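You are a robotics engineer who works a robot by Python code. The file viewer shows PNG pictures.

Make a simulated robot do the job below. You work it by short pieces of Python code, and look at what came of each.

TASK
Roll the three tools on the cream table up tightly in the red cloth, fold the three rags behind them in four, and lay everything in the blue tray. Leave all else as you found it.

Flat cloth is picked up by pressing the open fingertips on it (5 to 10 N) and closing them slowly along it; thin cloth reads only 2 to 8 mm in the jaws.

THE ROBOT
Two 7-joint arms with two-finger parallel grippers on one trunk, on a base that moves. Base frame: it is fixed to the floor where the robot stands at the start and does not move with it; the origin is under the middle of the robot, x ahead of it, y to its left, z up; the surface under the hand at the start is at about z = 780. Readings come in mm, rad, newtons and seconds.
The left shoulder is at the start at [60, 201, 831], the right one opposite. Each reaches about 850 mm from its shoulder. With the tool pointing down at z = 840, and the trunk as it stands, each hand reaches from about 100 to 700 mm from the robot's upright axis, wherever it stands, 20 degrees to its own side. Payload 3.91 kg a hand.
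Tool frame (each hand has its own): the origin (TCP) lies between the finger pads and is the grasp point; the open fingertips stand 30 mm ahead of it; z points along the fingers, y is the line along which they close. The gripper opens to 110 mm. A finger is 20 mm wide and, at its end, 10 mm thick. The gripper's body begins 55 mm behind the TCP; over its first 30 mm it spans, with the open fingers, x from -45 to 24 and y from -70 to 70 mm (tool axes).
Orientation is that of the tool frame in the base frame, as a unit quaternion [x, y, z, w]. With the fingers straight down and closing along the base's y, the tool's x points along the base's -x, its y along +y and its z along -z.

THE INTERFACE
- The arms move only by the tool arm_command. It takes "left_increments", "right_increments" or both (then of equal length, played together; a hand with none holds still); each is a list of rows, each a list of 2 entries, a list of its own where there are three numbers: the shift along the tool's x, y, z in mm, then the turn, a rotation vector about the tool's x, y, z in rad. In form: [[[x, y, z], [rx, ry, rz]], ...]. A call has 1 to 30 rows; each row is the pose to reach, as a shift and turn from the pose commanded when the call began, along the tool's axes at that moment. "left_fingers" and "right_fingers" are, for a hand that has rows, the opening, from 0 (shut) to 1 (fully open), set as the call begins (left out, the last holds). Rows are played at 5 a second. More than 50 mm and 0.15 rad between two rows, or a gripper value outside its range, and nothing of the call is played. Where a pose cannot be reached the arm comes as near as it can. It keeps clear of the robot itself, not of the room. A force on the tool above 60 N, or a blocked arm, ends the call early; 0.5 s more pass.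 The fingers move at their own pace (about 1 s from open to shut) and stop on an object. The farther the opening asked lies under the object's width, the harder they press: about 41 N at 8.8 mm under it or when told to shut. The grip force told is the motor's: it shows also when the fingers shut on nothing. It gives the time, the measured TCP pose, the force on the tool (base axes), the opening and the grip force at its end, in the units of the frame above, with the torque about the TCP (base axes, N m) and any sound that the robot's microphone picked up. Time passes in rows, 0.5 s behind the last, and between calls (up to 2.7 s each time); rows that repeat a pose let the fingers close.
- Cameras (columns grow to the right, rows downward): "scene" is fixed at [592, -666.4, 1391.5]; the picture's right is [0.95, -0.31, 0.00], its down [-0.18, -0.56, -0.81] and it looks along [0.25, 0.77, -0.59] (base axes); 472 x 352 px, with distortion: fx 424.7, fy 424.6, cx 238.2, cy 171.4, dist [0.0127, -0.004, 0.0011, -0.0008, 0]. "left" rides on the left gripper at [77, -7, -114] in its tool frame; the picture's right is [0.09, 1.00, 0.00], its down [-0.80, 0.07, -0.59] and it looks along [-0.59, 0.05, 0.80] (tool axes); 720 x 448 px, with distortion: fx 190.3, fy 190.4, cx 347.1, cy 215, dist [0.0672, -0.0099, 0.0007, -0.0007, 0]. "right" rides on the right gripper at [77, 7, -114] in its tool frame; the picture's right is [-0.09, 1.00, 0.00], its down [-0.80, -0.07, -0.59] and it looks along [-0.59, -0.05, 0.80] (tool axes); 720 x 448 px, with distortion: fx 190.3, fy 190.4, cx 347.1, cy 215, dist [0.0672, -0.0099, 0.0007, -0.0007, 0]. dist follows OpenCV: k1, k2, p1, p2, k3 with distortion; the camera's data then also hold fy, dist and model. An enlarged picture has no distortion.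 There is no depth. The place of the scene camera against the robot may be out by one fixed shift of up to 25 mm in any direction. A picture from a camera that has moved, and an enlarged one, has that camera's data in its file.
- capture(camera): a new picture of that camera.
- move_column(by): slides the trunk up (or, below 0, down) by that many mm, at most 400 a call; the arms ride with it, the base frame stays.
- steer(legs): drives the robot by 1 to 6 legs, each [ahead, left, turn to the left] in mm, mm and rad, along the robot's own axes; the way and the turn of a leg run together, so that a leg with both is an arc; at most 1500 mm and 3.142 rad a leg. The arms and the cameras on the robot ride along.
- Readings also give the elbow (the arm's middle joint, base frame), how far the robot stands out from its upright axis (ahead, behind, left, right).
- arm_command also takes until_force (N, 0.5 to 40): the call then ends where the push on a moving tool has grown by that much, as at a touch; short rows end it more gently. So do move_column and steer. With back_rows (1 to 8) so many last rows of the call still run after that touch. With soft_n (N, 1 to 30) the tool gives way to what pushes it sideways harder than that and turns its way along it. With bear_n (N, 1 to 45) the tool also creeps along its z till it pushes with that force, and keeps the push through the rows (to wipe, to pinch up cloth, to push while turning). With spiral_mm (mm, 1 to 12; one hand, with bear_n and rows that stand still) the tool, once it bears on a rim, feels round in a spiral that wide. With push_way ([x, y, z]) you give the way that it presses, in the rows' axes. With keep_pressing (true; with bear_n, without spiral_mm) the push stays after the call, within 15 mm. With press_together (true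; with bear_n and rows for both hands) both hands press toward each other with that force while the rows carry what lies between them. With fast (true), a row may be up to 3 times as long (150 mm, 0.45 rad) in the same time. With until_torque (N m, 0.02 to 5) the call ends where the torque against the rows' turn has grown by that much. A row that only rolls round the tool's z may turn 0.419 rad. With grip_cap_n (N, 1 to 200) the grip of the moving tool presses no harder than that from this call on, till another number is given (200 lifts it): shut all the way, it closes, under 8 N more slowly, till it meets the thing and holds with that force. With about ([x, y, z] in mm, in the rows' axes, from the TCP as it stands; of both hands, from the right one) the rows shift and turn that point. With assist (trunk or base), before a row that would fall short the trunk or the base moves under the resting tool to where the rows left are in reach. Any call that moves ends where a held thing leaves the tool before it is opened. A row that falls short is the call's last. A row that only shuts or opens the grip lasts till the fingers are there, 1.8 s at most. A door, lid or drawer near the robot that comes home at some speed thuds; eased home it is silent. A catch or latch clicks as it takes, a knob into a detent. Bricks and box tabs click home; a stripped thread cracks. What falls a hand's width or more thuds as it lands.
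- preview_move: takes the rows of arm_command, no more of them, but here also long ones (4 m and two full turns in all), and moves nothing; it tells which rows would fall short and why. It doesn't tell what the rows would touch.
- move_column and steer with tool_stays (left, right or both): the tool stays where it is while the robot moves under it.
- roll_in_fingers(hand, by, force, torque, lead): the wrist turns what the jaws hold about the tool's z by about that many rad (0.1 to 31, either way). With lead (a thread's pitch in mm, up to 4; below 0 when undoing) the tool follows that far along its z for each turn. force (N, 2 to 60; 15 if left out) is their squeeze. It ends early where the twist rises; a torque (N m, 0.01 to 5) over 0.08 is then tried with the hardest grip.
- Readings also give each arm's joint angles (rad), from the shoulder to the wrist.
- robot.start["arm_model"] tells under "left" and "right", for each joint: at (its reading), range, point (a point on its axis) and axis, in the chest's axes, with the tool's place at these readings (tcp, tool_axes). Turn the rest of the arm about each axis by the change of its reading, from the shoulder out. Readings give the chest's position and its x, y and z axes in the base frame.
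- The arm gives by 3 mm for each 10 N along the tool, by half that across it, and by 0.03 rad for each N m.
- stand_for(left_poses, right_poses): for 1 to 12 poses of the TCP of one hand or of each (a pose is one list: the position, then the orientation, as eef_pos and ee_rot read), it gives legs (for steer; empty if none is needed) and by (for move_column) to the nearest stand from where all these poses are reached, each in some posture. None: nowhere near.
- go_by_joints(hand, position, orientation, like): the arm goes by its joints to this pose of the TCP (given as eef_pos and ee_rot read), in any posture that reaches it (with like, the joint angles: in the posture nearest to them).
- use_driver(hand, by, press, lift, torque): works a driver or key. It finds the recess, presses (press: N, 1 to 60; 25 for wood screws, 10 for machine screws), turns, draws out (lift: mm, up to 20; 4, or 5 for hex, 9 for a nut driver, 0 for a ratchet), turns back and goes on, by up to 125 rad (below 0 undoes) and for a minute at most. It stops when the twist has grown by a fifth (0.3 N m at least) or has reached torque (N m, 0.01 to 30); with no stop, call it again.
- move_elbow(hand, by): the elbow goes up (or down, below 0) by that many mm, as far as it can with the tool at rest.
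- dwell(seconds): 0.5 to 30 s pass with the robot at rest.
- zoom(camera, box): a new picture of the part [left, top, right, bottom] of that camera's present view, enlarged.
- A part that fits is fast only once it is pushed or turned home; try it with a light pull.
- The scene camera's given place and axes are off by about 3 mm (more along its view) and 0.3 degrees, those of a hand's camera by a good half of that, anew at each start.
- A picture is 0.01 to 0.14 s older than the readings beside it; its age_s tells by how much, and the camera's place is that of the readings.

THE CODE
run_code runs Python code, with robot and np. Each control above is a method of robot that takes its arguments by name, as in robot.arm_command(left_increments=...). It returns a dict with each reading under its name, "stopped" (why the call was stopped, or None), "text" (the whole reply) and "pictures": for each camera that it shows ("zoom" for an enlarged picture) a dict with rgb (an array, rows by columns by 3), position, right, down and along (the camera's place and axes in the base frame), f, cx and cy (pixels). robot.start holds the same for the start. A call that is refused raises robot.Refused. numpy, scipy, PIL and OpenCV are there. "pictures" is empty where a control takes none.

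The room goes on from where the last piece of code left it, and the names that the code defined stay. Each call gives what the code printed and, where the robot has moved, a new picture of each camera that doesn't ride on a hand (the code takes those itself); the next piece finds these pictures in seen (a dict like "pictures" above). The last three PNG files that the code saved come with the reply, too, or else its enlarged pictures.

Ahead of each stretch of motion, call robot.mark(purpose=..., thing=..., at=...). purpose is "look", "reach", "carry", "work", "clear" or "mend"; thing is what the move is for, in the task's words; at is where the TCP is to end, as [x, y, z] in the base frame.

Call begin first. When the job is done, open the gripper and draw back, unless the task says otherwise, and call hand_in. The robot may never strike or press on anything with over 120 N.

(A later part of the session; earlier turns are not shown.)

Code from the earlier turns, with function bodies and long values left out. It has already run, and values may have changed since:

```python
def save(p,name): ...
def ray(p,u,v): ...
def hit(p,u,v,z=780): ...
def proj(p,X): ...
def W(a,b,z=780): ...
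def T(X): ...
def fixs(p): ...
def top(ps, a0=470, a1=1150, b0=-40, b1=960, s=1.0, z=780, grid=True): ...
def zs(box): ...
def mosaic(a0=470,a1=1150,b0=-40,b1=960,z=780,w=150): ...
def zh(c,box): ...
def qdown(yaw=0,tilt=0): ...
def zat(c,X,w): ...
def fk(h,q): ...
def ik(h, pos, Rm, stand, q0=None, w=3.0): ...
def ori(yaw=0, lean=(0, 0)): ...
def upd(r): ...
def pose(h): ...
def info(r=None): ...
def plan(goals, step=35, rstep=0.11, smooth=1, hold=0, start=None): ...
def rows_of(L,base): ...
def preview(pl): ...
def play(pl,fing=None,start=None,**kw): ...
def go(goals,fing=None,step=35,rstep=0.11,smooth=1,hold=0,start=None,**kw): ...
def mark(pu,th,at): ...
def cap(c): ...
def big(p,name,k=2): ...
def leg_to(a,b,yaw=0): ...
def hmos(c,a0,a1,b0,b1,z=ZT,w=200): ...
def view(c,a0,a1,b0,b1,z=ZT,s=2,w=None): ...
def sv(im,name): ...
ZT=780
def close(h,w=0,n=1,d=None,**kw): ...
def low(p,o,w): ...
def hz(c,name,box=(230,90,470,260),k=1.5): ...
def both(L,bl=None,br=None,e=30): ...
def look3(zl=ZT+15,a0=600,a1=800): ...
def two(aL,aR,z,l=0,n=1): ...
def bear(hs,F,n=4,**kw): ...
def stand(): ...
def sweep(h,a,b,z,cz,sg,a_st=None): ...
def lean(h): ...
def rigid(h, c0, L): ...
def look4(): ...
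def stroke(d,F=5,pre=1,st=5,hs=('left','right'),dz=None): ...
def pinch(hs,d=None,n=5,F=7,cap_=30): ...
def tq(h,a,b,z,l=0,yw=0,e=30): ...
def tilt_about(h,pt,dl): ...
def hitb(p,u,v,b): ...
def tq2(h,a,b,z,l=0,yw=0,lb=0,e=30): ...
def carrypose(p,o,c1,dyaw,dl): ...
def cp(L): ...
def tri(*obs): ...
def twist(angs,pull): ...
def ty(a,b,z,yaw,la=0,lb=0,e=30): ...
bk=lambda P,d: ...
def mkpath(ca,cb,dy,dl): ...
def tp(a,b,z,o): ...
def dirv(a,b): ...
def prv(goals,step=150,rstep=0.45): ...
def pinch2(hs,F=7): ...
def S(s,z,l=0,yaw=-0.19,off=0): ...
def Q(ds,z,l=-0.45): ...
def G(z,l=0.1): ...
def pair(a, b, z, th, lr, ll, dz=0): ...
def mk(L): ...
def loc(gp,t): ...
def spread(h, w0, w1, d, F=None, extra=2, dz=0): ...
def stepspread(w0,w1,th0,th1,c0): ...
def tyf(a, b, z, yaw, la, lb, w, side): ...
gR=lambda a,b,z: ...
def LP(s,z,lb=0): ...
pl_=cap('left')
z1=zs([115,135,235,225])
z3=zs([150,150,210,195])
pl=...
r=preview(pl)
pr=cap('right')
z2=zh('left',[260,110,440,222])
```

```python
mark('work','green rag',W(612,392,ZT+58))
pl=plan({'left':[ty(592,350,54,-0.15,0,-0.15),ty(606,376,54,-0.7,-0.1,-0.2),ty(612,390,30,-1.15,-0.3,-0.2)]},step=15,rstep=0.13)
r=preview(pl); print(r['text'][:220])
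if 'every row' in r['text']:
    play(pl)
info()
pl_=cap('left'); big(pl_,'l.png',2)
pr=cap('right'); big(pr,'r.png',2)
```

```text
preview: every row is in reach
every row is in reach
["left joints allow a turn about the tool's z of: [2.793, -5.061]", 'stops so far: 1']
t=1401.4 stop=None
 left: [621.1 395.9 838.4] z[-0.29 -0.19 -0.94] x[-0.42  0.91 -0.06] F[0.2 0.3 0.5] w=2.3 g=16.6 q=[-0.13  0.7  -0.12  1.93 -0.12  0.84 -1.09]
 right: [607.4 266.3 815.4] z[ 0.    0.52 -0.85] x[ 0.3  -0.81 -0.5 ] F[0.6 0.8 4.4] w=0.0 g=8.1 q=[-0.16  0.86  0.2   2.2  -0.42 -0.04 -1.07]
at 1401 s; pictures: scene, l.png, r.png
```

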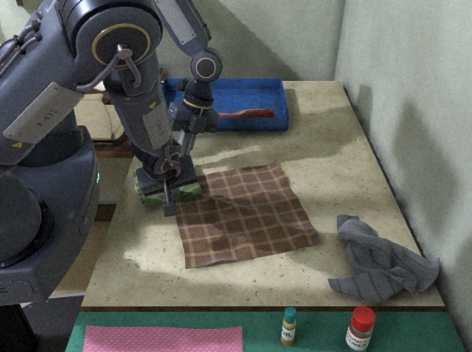

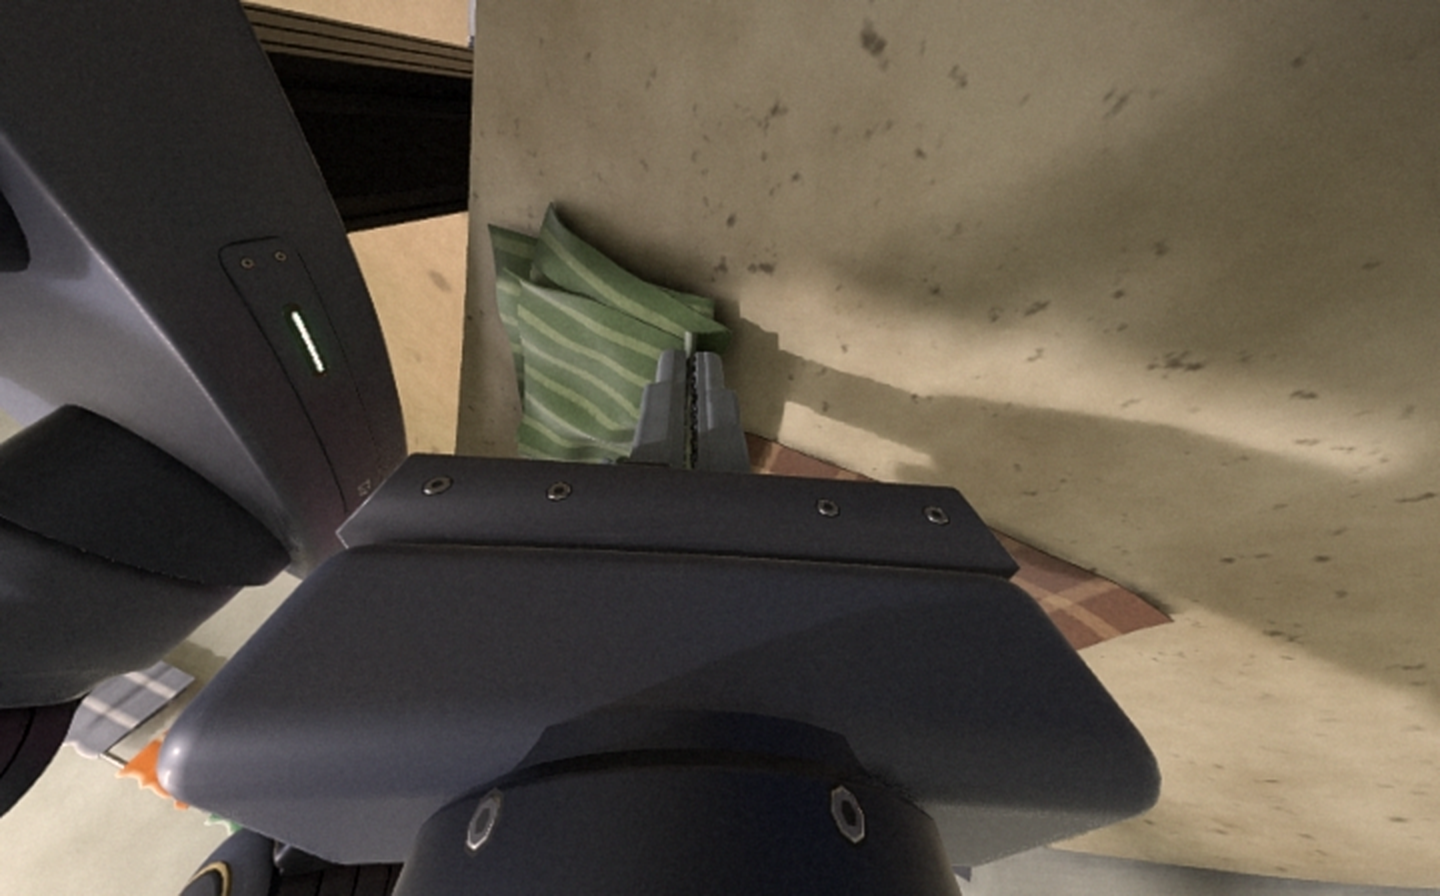

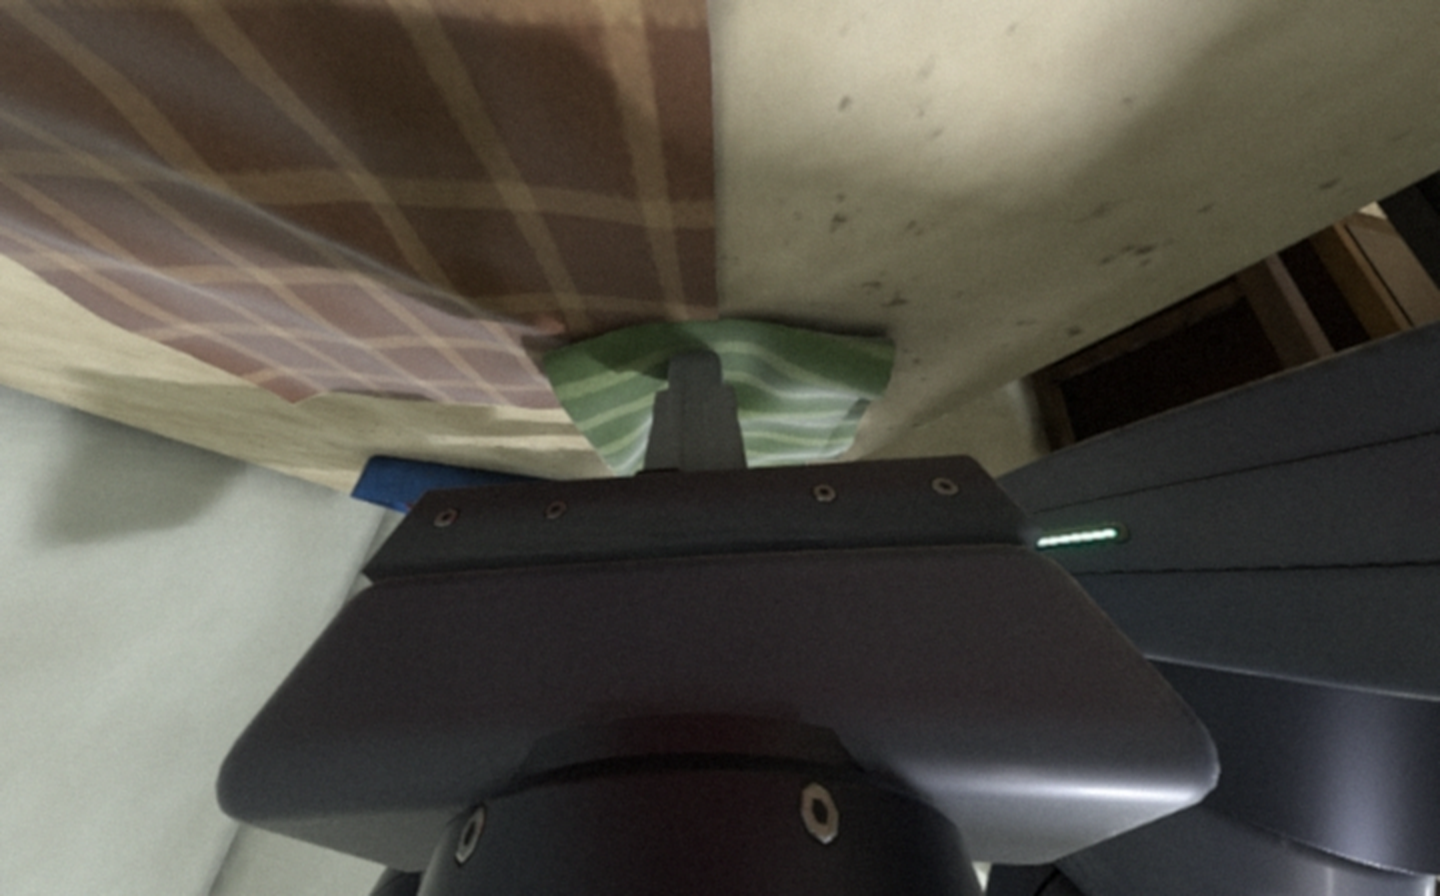

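```python
mark('clear','green rag',W(640,400,ZT+110))
pl=plan({'left':[ty(613,391,22,-1.15,-0.3,-0.2)+(2,),ty(640,402,20,-1.15,-0.3,-0.2)+(3,),ty(660,405,75,-1.2,-0.2,-0.1)+(2,)]},step=35)
play(pl,fing={'left':24})
mark('reach','brown rag',W(860,275,ZT+80))
pl=plan({'left':[ty(680,405,85,-1.2,-0.15,-0.1)+(2,),ty(770,400,85,-1.27,0,0),ty(835,392,60,-1.32,0.03,0)],
         'right':[ty(608,270,60,1.88,0,0.5)+(2,),ty(760,190,90,1.85,0.03,0.2),ty(888,148,60,1.82,0.03,0)]},step=45,rstep=0.13)
r=preview(pl); print(r['text'][:220])
if 'every row' in r['text']:
    play(pl,fing={'left':44,'right':44})
info()
sv(view('scene',480,940,40,480,z=ZT+5,s=2.1),'top.png')
sv(view('left',740,920,300,460,z=ZT+3,s=4),'lt.png')
sv(view('right',790,970,70,230,z=ZT+3,s=4),'rt.png')
```

```text
["left joints allow a turn about the tool's z of: [2.618, -5.061]", 'stops so far: 1']
preview: every row is in reach
every row is in reach
["left joints allow a turn about the tool's z of: [2.269, -4.887]", "right joints allow a turn about the tool's z of: [5.061, -1.92]", 'stops so far: 1']
t=1406.4 stop=None
 left: [834.  391.7 869.9] z[ 0.03 -0.   -1.  ] x[-0.24  0.97 -0.01] F[0.3 0.1 0.3] w=44.3 g=0.0 q=[-0.23  0.94 -0.12  1.3  -0.31  0.95 -1.1 ]
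 right: [888.2 148.  868.3] z[ 0.03  0.   -1.  ] x[ 0.25 -0.97  0.  ] F[ 0.2 -0.2  1. ] w=43.9 g=0.1 q=[-0.09  1.    0.12  1.17 -0.53  1.06 -1.26]
at 1406 s; pictures: scene, top.png, lt.png, rt.png
```

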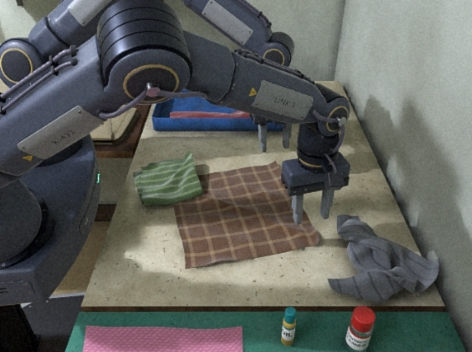

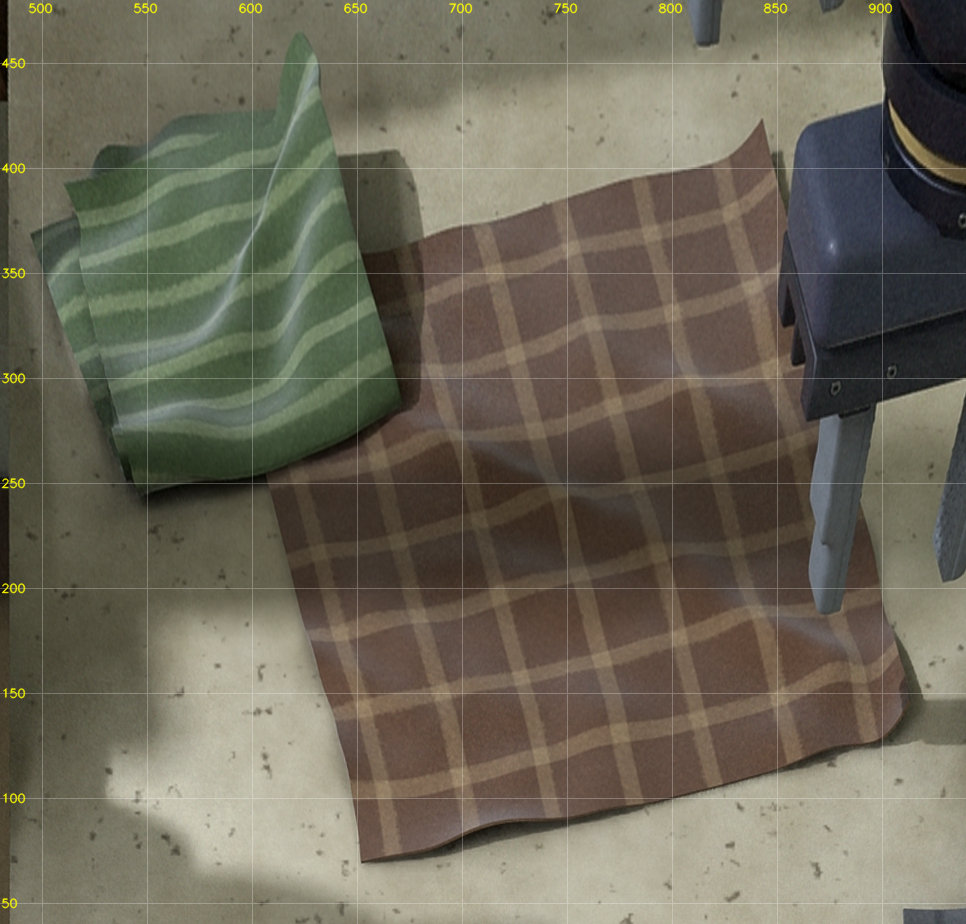

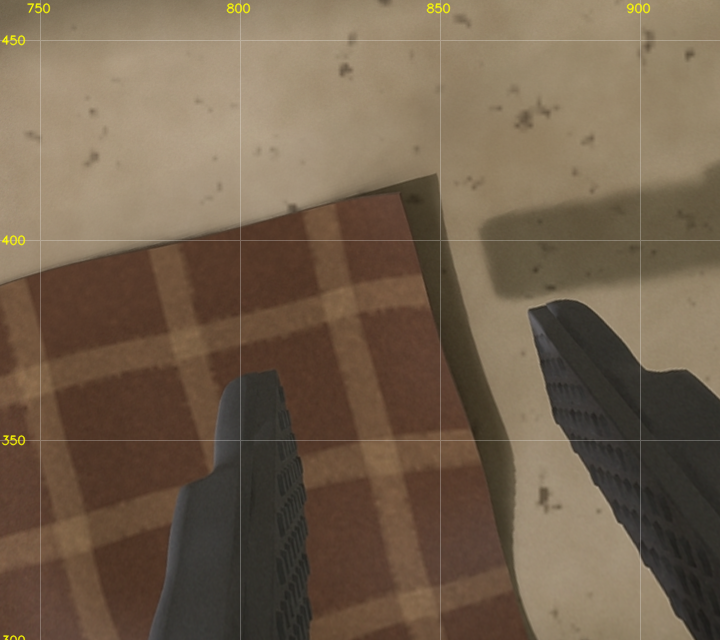

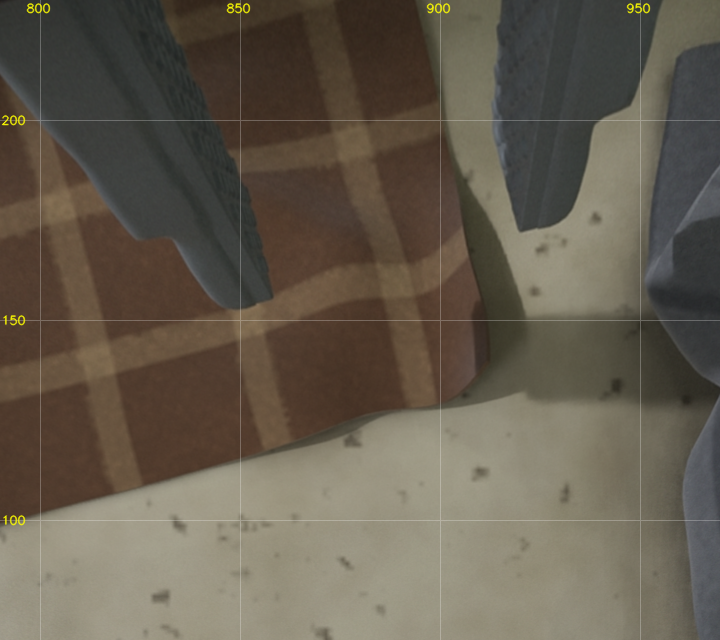

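```python
mark('reach','brown rag',W(863,270,ZT+33))
go({'left':[ty(832,388,25,-1.31,0,0)+(2,),ty(832,388,5,-1.31,0,0)+(2,)],'right':[ty(896,152,28,1.8,0,0)+(2,),ty(896,152,5,1.8,0,0)+(2,)]})
pinch2(['left','right'],F=6)
info()
z2=zh('left',[260,110,440,222]); big(z2,'z2.png',2)
z3=zh('right',[260,110,440,222]); big(z3,'z3.png',2)
```

```text
["left joints allow a turn about the tool's z of: [2.269, -4.887]", "right joints allow a turn about the tool's z of: [4.887, -1.92]", 'stops so far: 1']
t=1413.5 stop=None
 left: [832.5 387.8 816.2] z[-0.  0. -1.] x[-0.27  0.96  0.  ] F[ 0.7 -0.9  6.2] w=3.8 g=22.5 q=[-0.22  1.05 -0.15  1.27 -0.28  0.89 -1.09]
 right: [896.1 152.3 811.9] z[ 0. -0. -1.] x[ 0.23 -0.97  0.  ] F[-0.7 -0.5  6.2] w=2.5 g=25.1 q=[-0.07  1.14  0.11  1.09 -0.53  1.03 -1.26]
at 1414 s; pictures: scene, z2.png, z3.png
```

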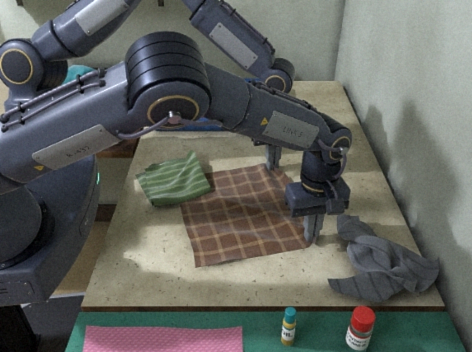

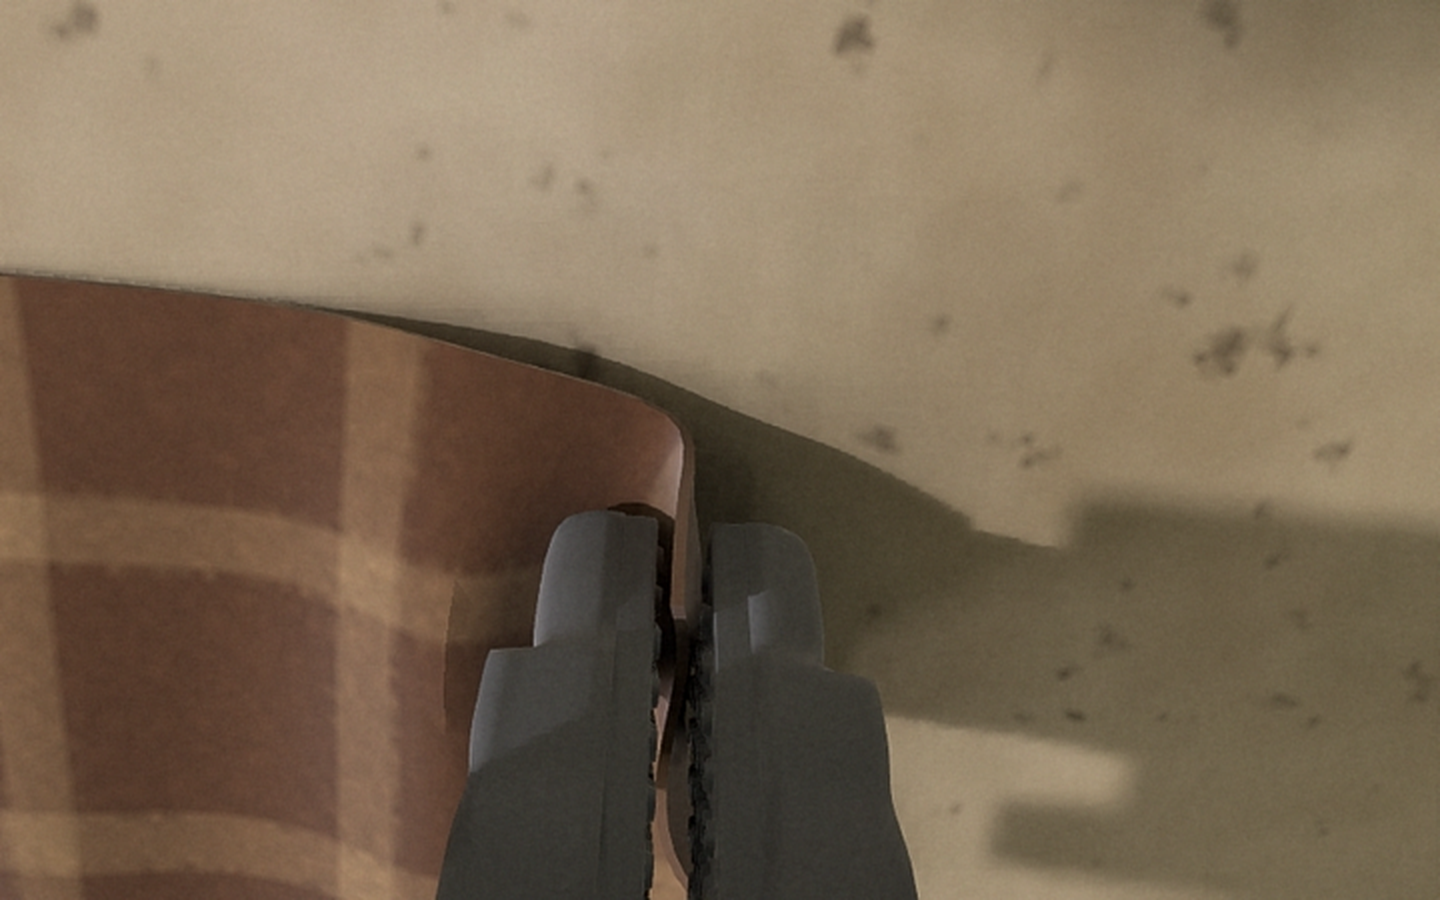

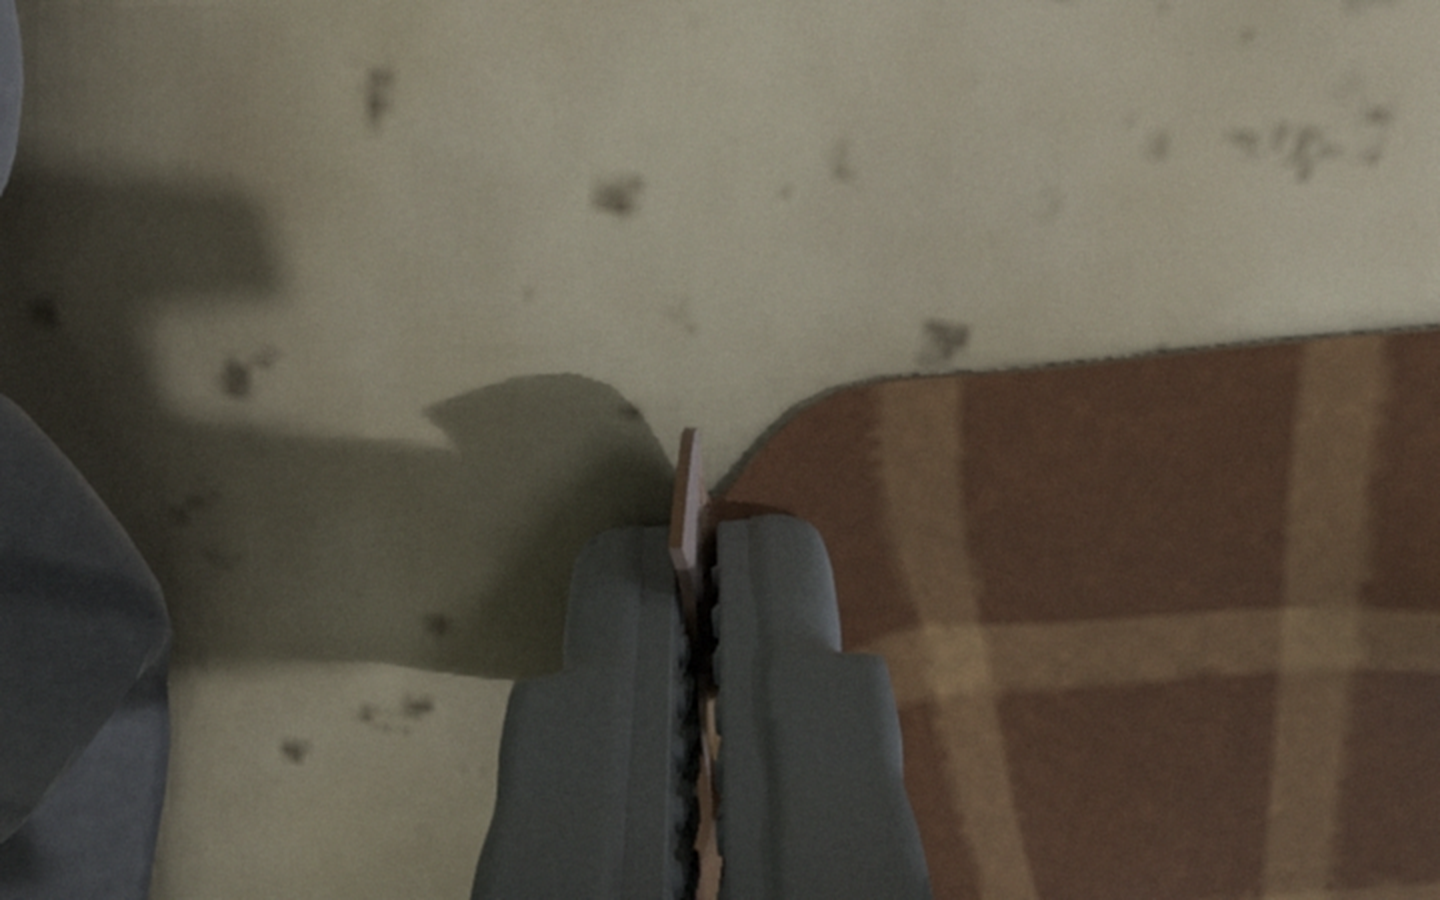

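```python
mark('work','brown rag',W(770,245,ZT+145))
pl=plan({'left':[ty(830,389,35,-1.31,0,0)+(2,),ty(792,380,92,-1.32,0.15,0),ty(735,367,118,-1.33,0.3,0)],
         'right':[ty(894,150,35,1.82,0,0)+(2,),ty(855,139,92,1.82,0.15,0),ty(797,125,118,1.81,0.3,0)]},step=28)
r=preview(pl); print(r['text'][:220])
if 'every row' in r['text']:
    play(pl)
info()
sv(view('scene',480,940,40,480,z=ZT+5,s=2.1),'top.png')
sv(view('left',500,800,200,470,z=ZT+25,s=2.5),'lt.png')
sv(view('right',560,860,30,300,z=ZT+3,s=2.5),'rt.png')
```

```text
preview: every row is in reach
every row is in reach
["left joints allow a turn about the tool's z of: [2.618, -5.236]", "right joints allow a turn about the tool's z of: [5.411, -2.269]", 'stops so far: 1']
t=1416.3 stop=None
 left: [725.7 367.5 923.1] z[ 0.29  0.   -0.96] x[-0.23  0.97 -0.07] F[ 0.2 -0.9  0.3] w=2.1 g=23.7 q=[-0.52  0.54 -0.29  1.95 -0.48  0.52 -0.81]
 right: [788.4 125.7 924.8] z[ 0.29 -0.   -0.96] x[ 0.23 -0.97  0.07] F[0.5 1.2 0.4] w=2.5 g=24.8 q=[-0.25  0.57 -0.01  1.83 -0.74  0.67 -0.92]
at 1416 s; pictures: scene, top.png, lt.png, rt.png
```

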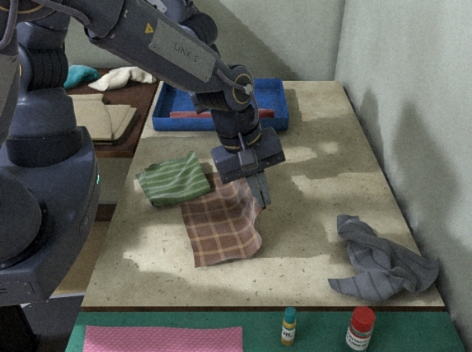

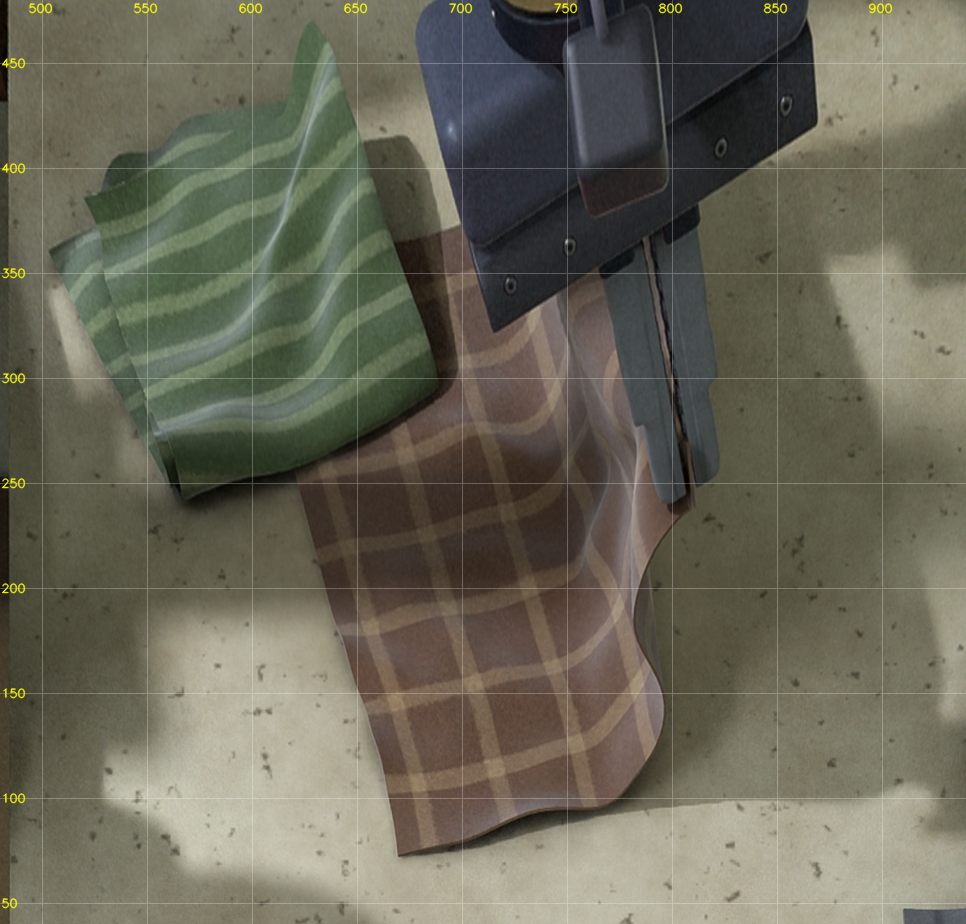

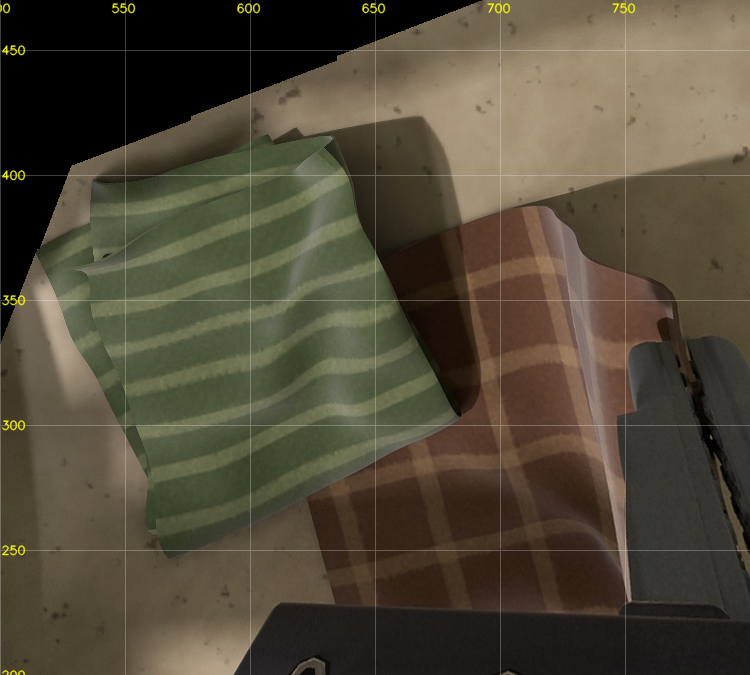

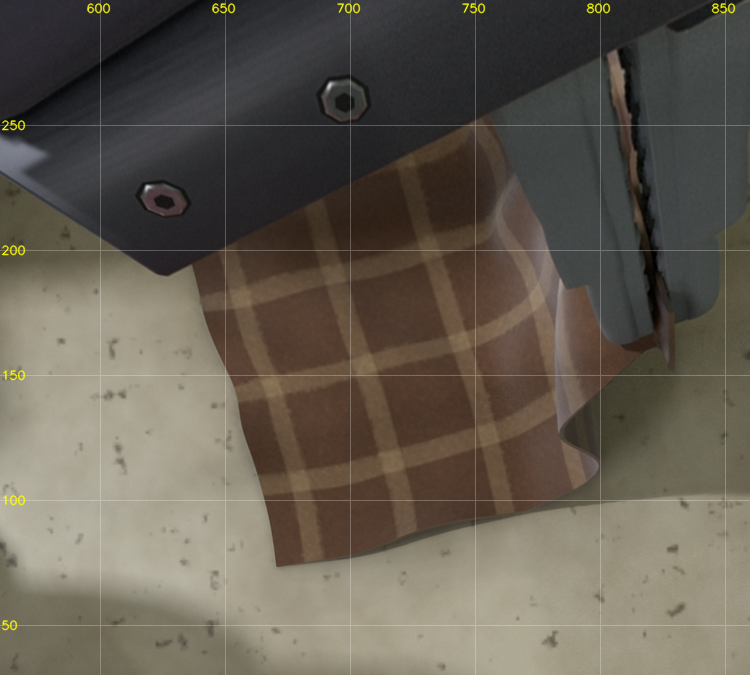

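```python
mark('work','brown rag',W(660,222,ZT+60))
pl=plan({'left':[ty(705,361,104,-1.32,0.38,0),ty(660,350,76,-1.31,0.45,0),ty(632,343,50,-1.31,0.5,0)],
         'right':[ty(768,118,100,1.82,0.38,0),ty(720,108,58,1.83,0.45,0),ty(691,101,18,1.83,0.5,0)]},step=24)
r=preview(pl); print(r['text'][:220])
if 'every row' in r['text']:
    play(pl)
info()
z1=zs([130,140,290,260+0]); big(z1,'z1.png',2)
sv(view('left',500,800,200,470,z=ZT+25,s=2.5),'lt.png')
sv(view('right',560,860,30,300,z=ZT+3,s=2.5),'rt.png')
```

```text
preview: every row is in reach
every row is in reach
["left joints allow a turn about the tool's z of: [2.793, -6.109]", "right joints allow a turn about the tool's z of: [3.491, -4.363]", 'stops so far: 1']
t=1418.8 stop=None
 left: [617.6 343.1 856.8] z[ 0.48 -0.   -0.88] x[-0.22  0.97 -0.12] F[ 0.7 -2.1 -0.2] w=2.1 g=23.5 q=[-1.18  0.88 -0.9   2.46 -0.54 -0.31 -0.37]
 right: [676.2 101.3 824.3] z[ 0.48 -0.   -0.88] x[ 0.22 -0.97  0.12] F[0.4 3.1 1.1] w=2.5 g=24.9 q=[-0.38  0.72 -0.18  2.39 -2.33  0.53  0.79]
at 1419 s; pictures: scene, z1.png, lt.png, rt.png
```

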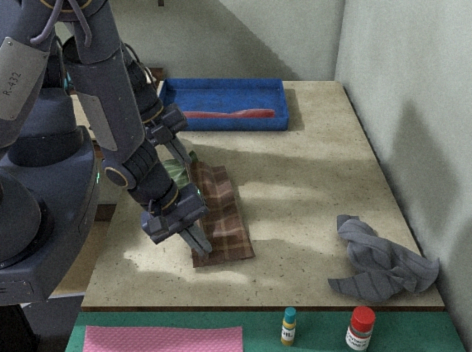

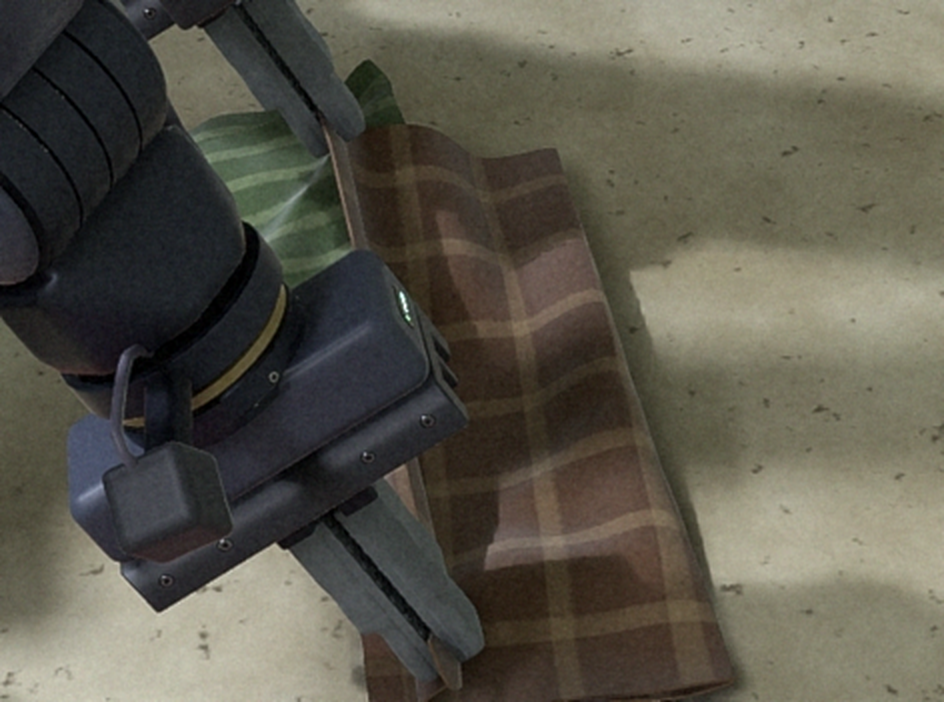

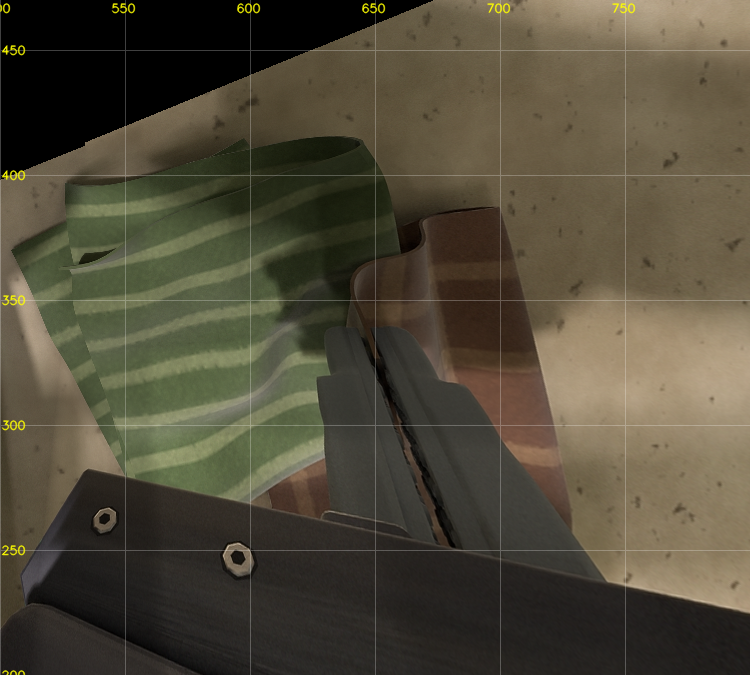

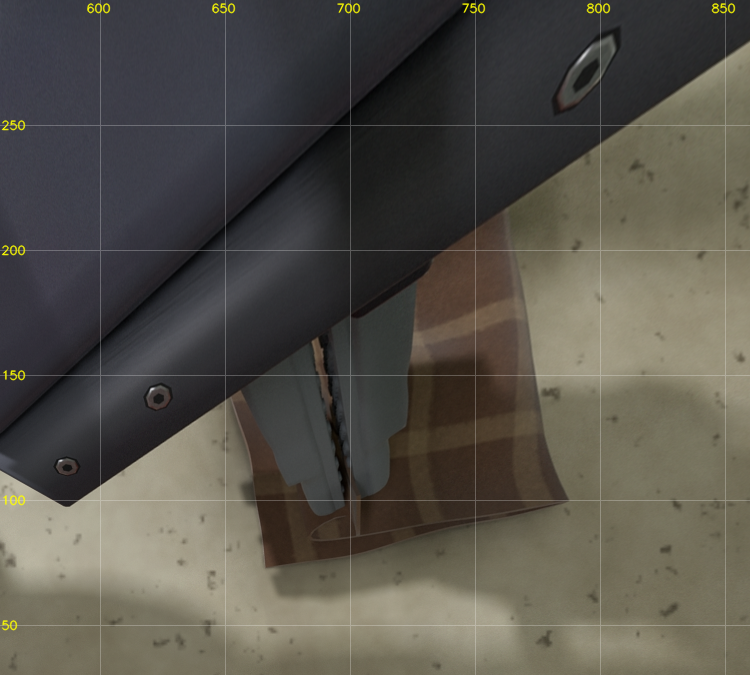

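```python
mark('clear','brown rag',W(620,220,ZT+130))
go({'left':[ty(620,340,48,-1.31,0.5,0)+(3,)],'right':[ty(673,96,18,1.83,0.5,0)+(3,)]})
pl=plan({'left':[ty(620,340,48,-1.31,0.5,0)+(2,),ty(596,334,46,-1.31,0.35,0)+(3,),ty(596,336,90,-1.31,0.25,0)+(2,),ty(630,330,120,-0.9,0.1,0)],
         'right':[ty(673,96,16,1.83,0.5,0)+(2,),ty(645,89,14,1.83,0.35,0)+(3,),ty(643,86,60,1.83,0.25,0)+(2,),ty(740,70,110,1.7,0.1,0)]},step=35)
r=preview(pl); print(r['text'][:220])
if 'every row' in r['text']:
    play(pl,fing={'left':22,'right':22})
info()
sv(view('scene',480,940,40,480,z=ZT+5,s=2.1),'top.png')
sv(view('left',480,800,150,470,z=ZT+25,s=2.5),'lt.png')
sv(view('right',560,860,30,300,z=ZT+3,s=2.5),'rt.png')
```

```text
["left joints allow a turn about the tool's z of: [2.618, -5.934]", "right joints allow a turn about the tool's z of: [3.491, -4.363]", 'stops so far: 1']
preview: every row is in reach
every row is in reach
["left joints allow a turn about the tool's z of: [2.967, -2.967]", "right joints allow a turn about the tool's z of: [2.269, -4.363]", 'stops so far: 1']
t=1423.6 stop=None
 left: [626.4 331.1 929.9] z[ 0.1 -0.  -1. ] x[-0.62  0.78 -0.06] F[-0.3  0.   0.1] w=22.1 g=0.0 q=[-0.8   0.46 -0.42  2.11 -0.27  0.67 -0.4 ]
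 right: [736.8  70.3 919.4] z[ 0.1 -0.  -1. ] x[ 0.13 -0.99  0.02] F[ 0.1 -0.1  0.6] w=21.6 g=0.0 q=[-1.03  1.   -1.36  1.92 -2.31 -0.91  0.93]
at 1424 s; pictures: scene, top.png, lt.png, rt.png
```

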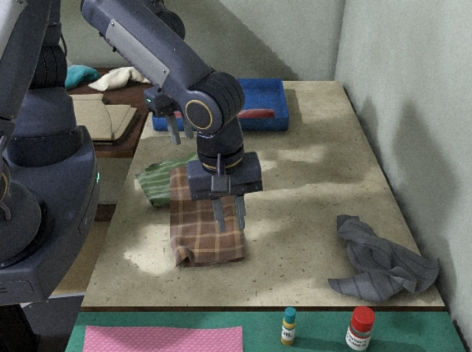

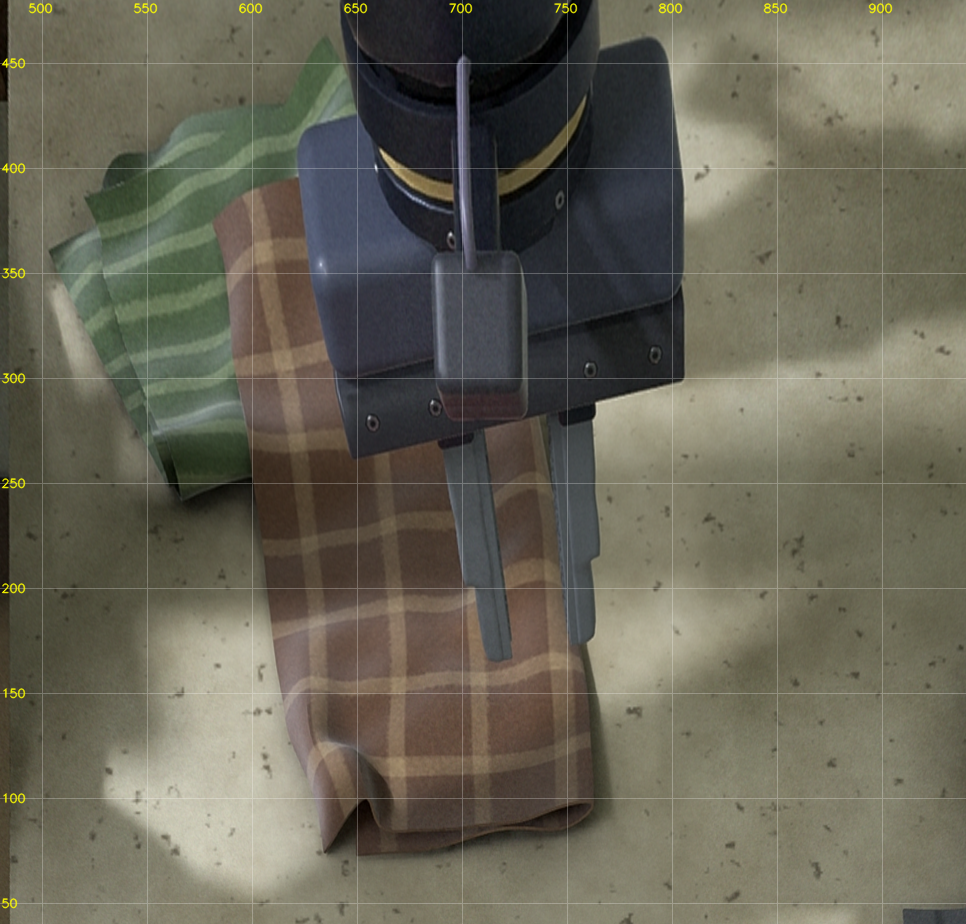

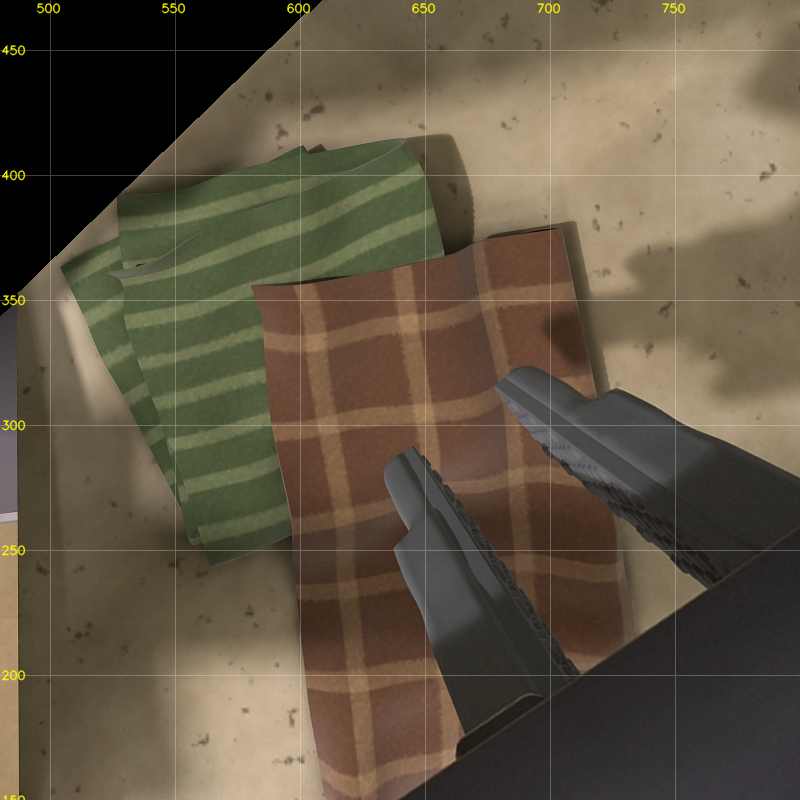

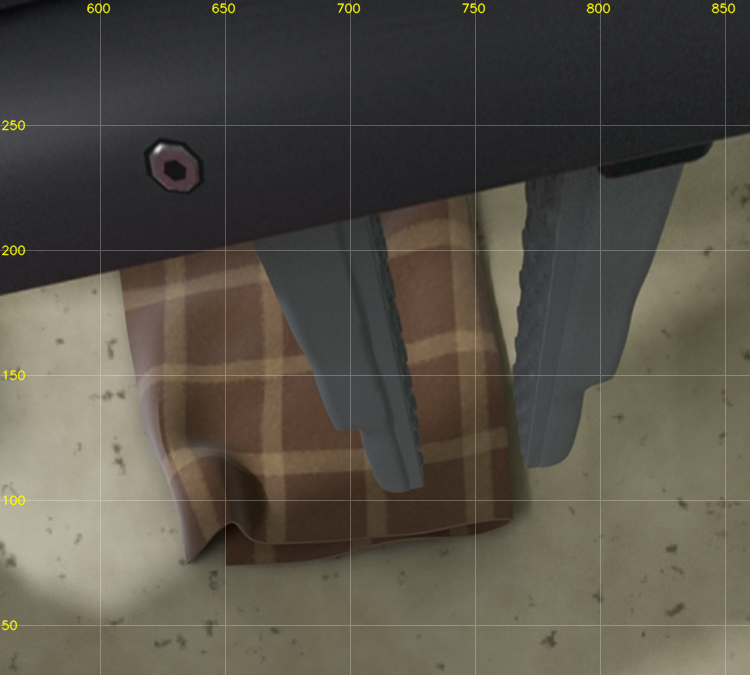

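```python
mark('reach','brown rag',W(697,98,ZT+33))
for yawR in (1.7,):
    pl=plan({'left':[ty(660,220,100,-0.4,0.05,0.05),ty(696,102,50,0.15,0.0,0.06),ty(697,99,30,0.16,0,0.06)],
         'right':[ty(850,60,130,yawR,0.1,0),ty(920,70,140,yawR,0.1,0),ty(925,72,140,yawR,0.1,0)]},step=40,rstep=0.13)
    r=preview(pl); print(r['text'][:320])
```

```text
preview: every row is in reach
every row is in reach
at 1424 s; pictures: scene
```

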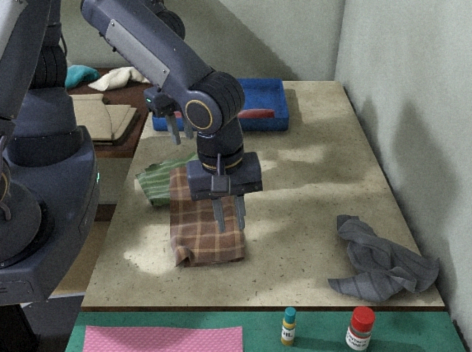

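```python
print(info())
p=zs([115,135,290,260]); big(p,'work.png',2)
sv(view('scene',480,900,0,600,z=ZT+5,s=1.5),'top.png')
```

```text
t=1423.6 stop=None
 left: [626.4 331.1 929.9] z[ 0.1 -0.  -1. ] x[-0.62  0.78 -0.06] F[-0.3  0.   0.1] w=22.1 g=0.0 q=[-0.8   0.46 -0.42  2.11 -0.27  0.67 -0.4 ]
 right: [736.8  70.3 919.4] z[ 0.1 -0.  -1. ] x[ 0.13 -0.99  0.02] F[ 0.1 -0.1  0.6] w=21.6 g=0.0 q=[-1.03  1.   -1.36  1.92 -2.31 -0.91  0.93]
None
at 1424 s; pictures: work.png, top.png
```

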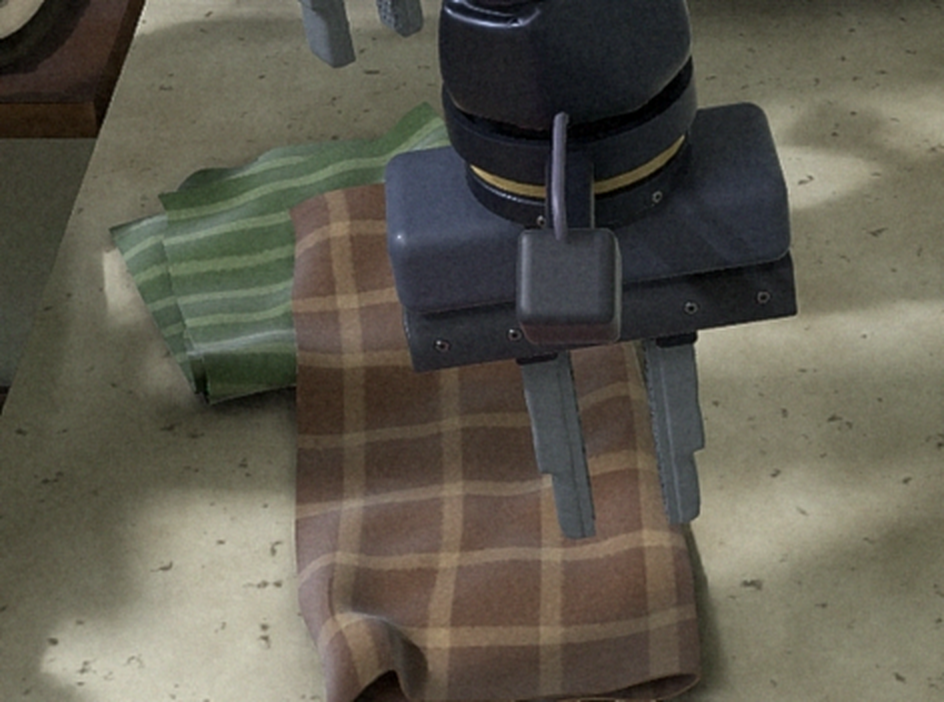

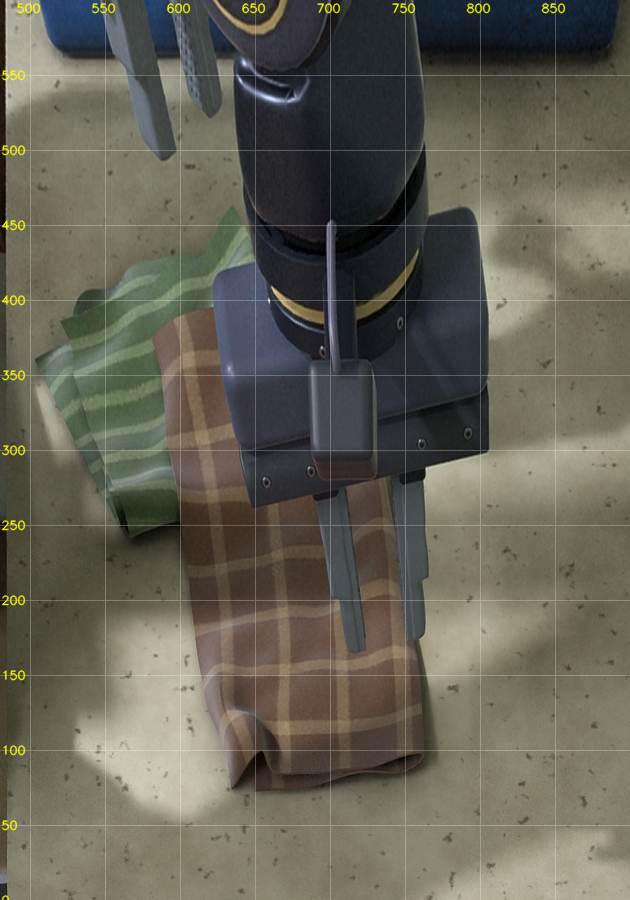

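```python
r=preview(pl); print(r['text'][:300])
```

```text
preview: every row is in reach
every row is in reach
at 1424 s; pictures: scene
```

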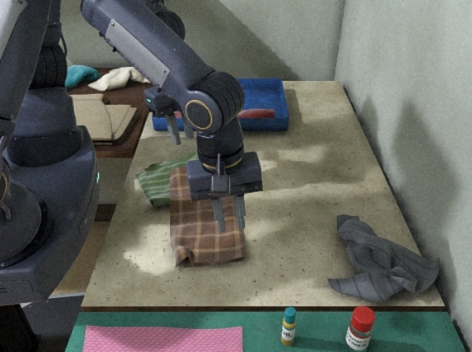

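```python
mark('reach','brown rag',pl['left'][-1][0])
play(pl,fing={'left':46})
info()
p=cap('left'); big(p,'l.png',2)
p=zs([135,175,290,290]); big(p,'work.png',1)
```

```text
["left joints allow a turn about the tool's z of: [4.538, -0.175]", "right joints allow a turn about the tool's z of: [0.175, -4.363]", 'stops so far: 1']
t=1428.3 stop=None
 left: [697.6  97.7 839.4] z[-0.01  0.06 -1.  ] x[-0.99 -0.16 -0.  ] F[-0.1  0.1 -0.1] w=46.0 g=0.0 q=[-0.63  1.18  0.26  1.36 -0.64  1.02  1.26]
 right: [922.2  71.4 949.7] z[ 0.1   0.01 -0.99] x[ 0.13 -0.99  0.01] F[ 0.1 -0.2  0.5] w=21.6 g=0.0 q=[-0.57  1.18 -1.28  1.08 -2.33 -1.27  1.16]
at 1428 s; pictures: scene, l.png, work.png
```

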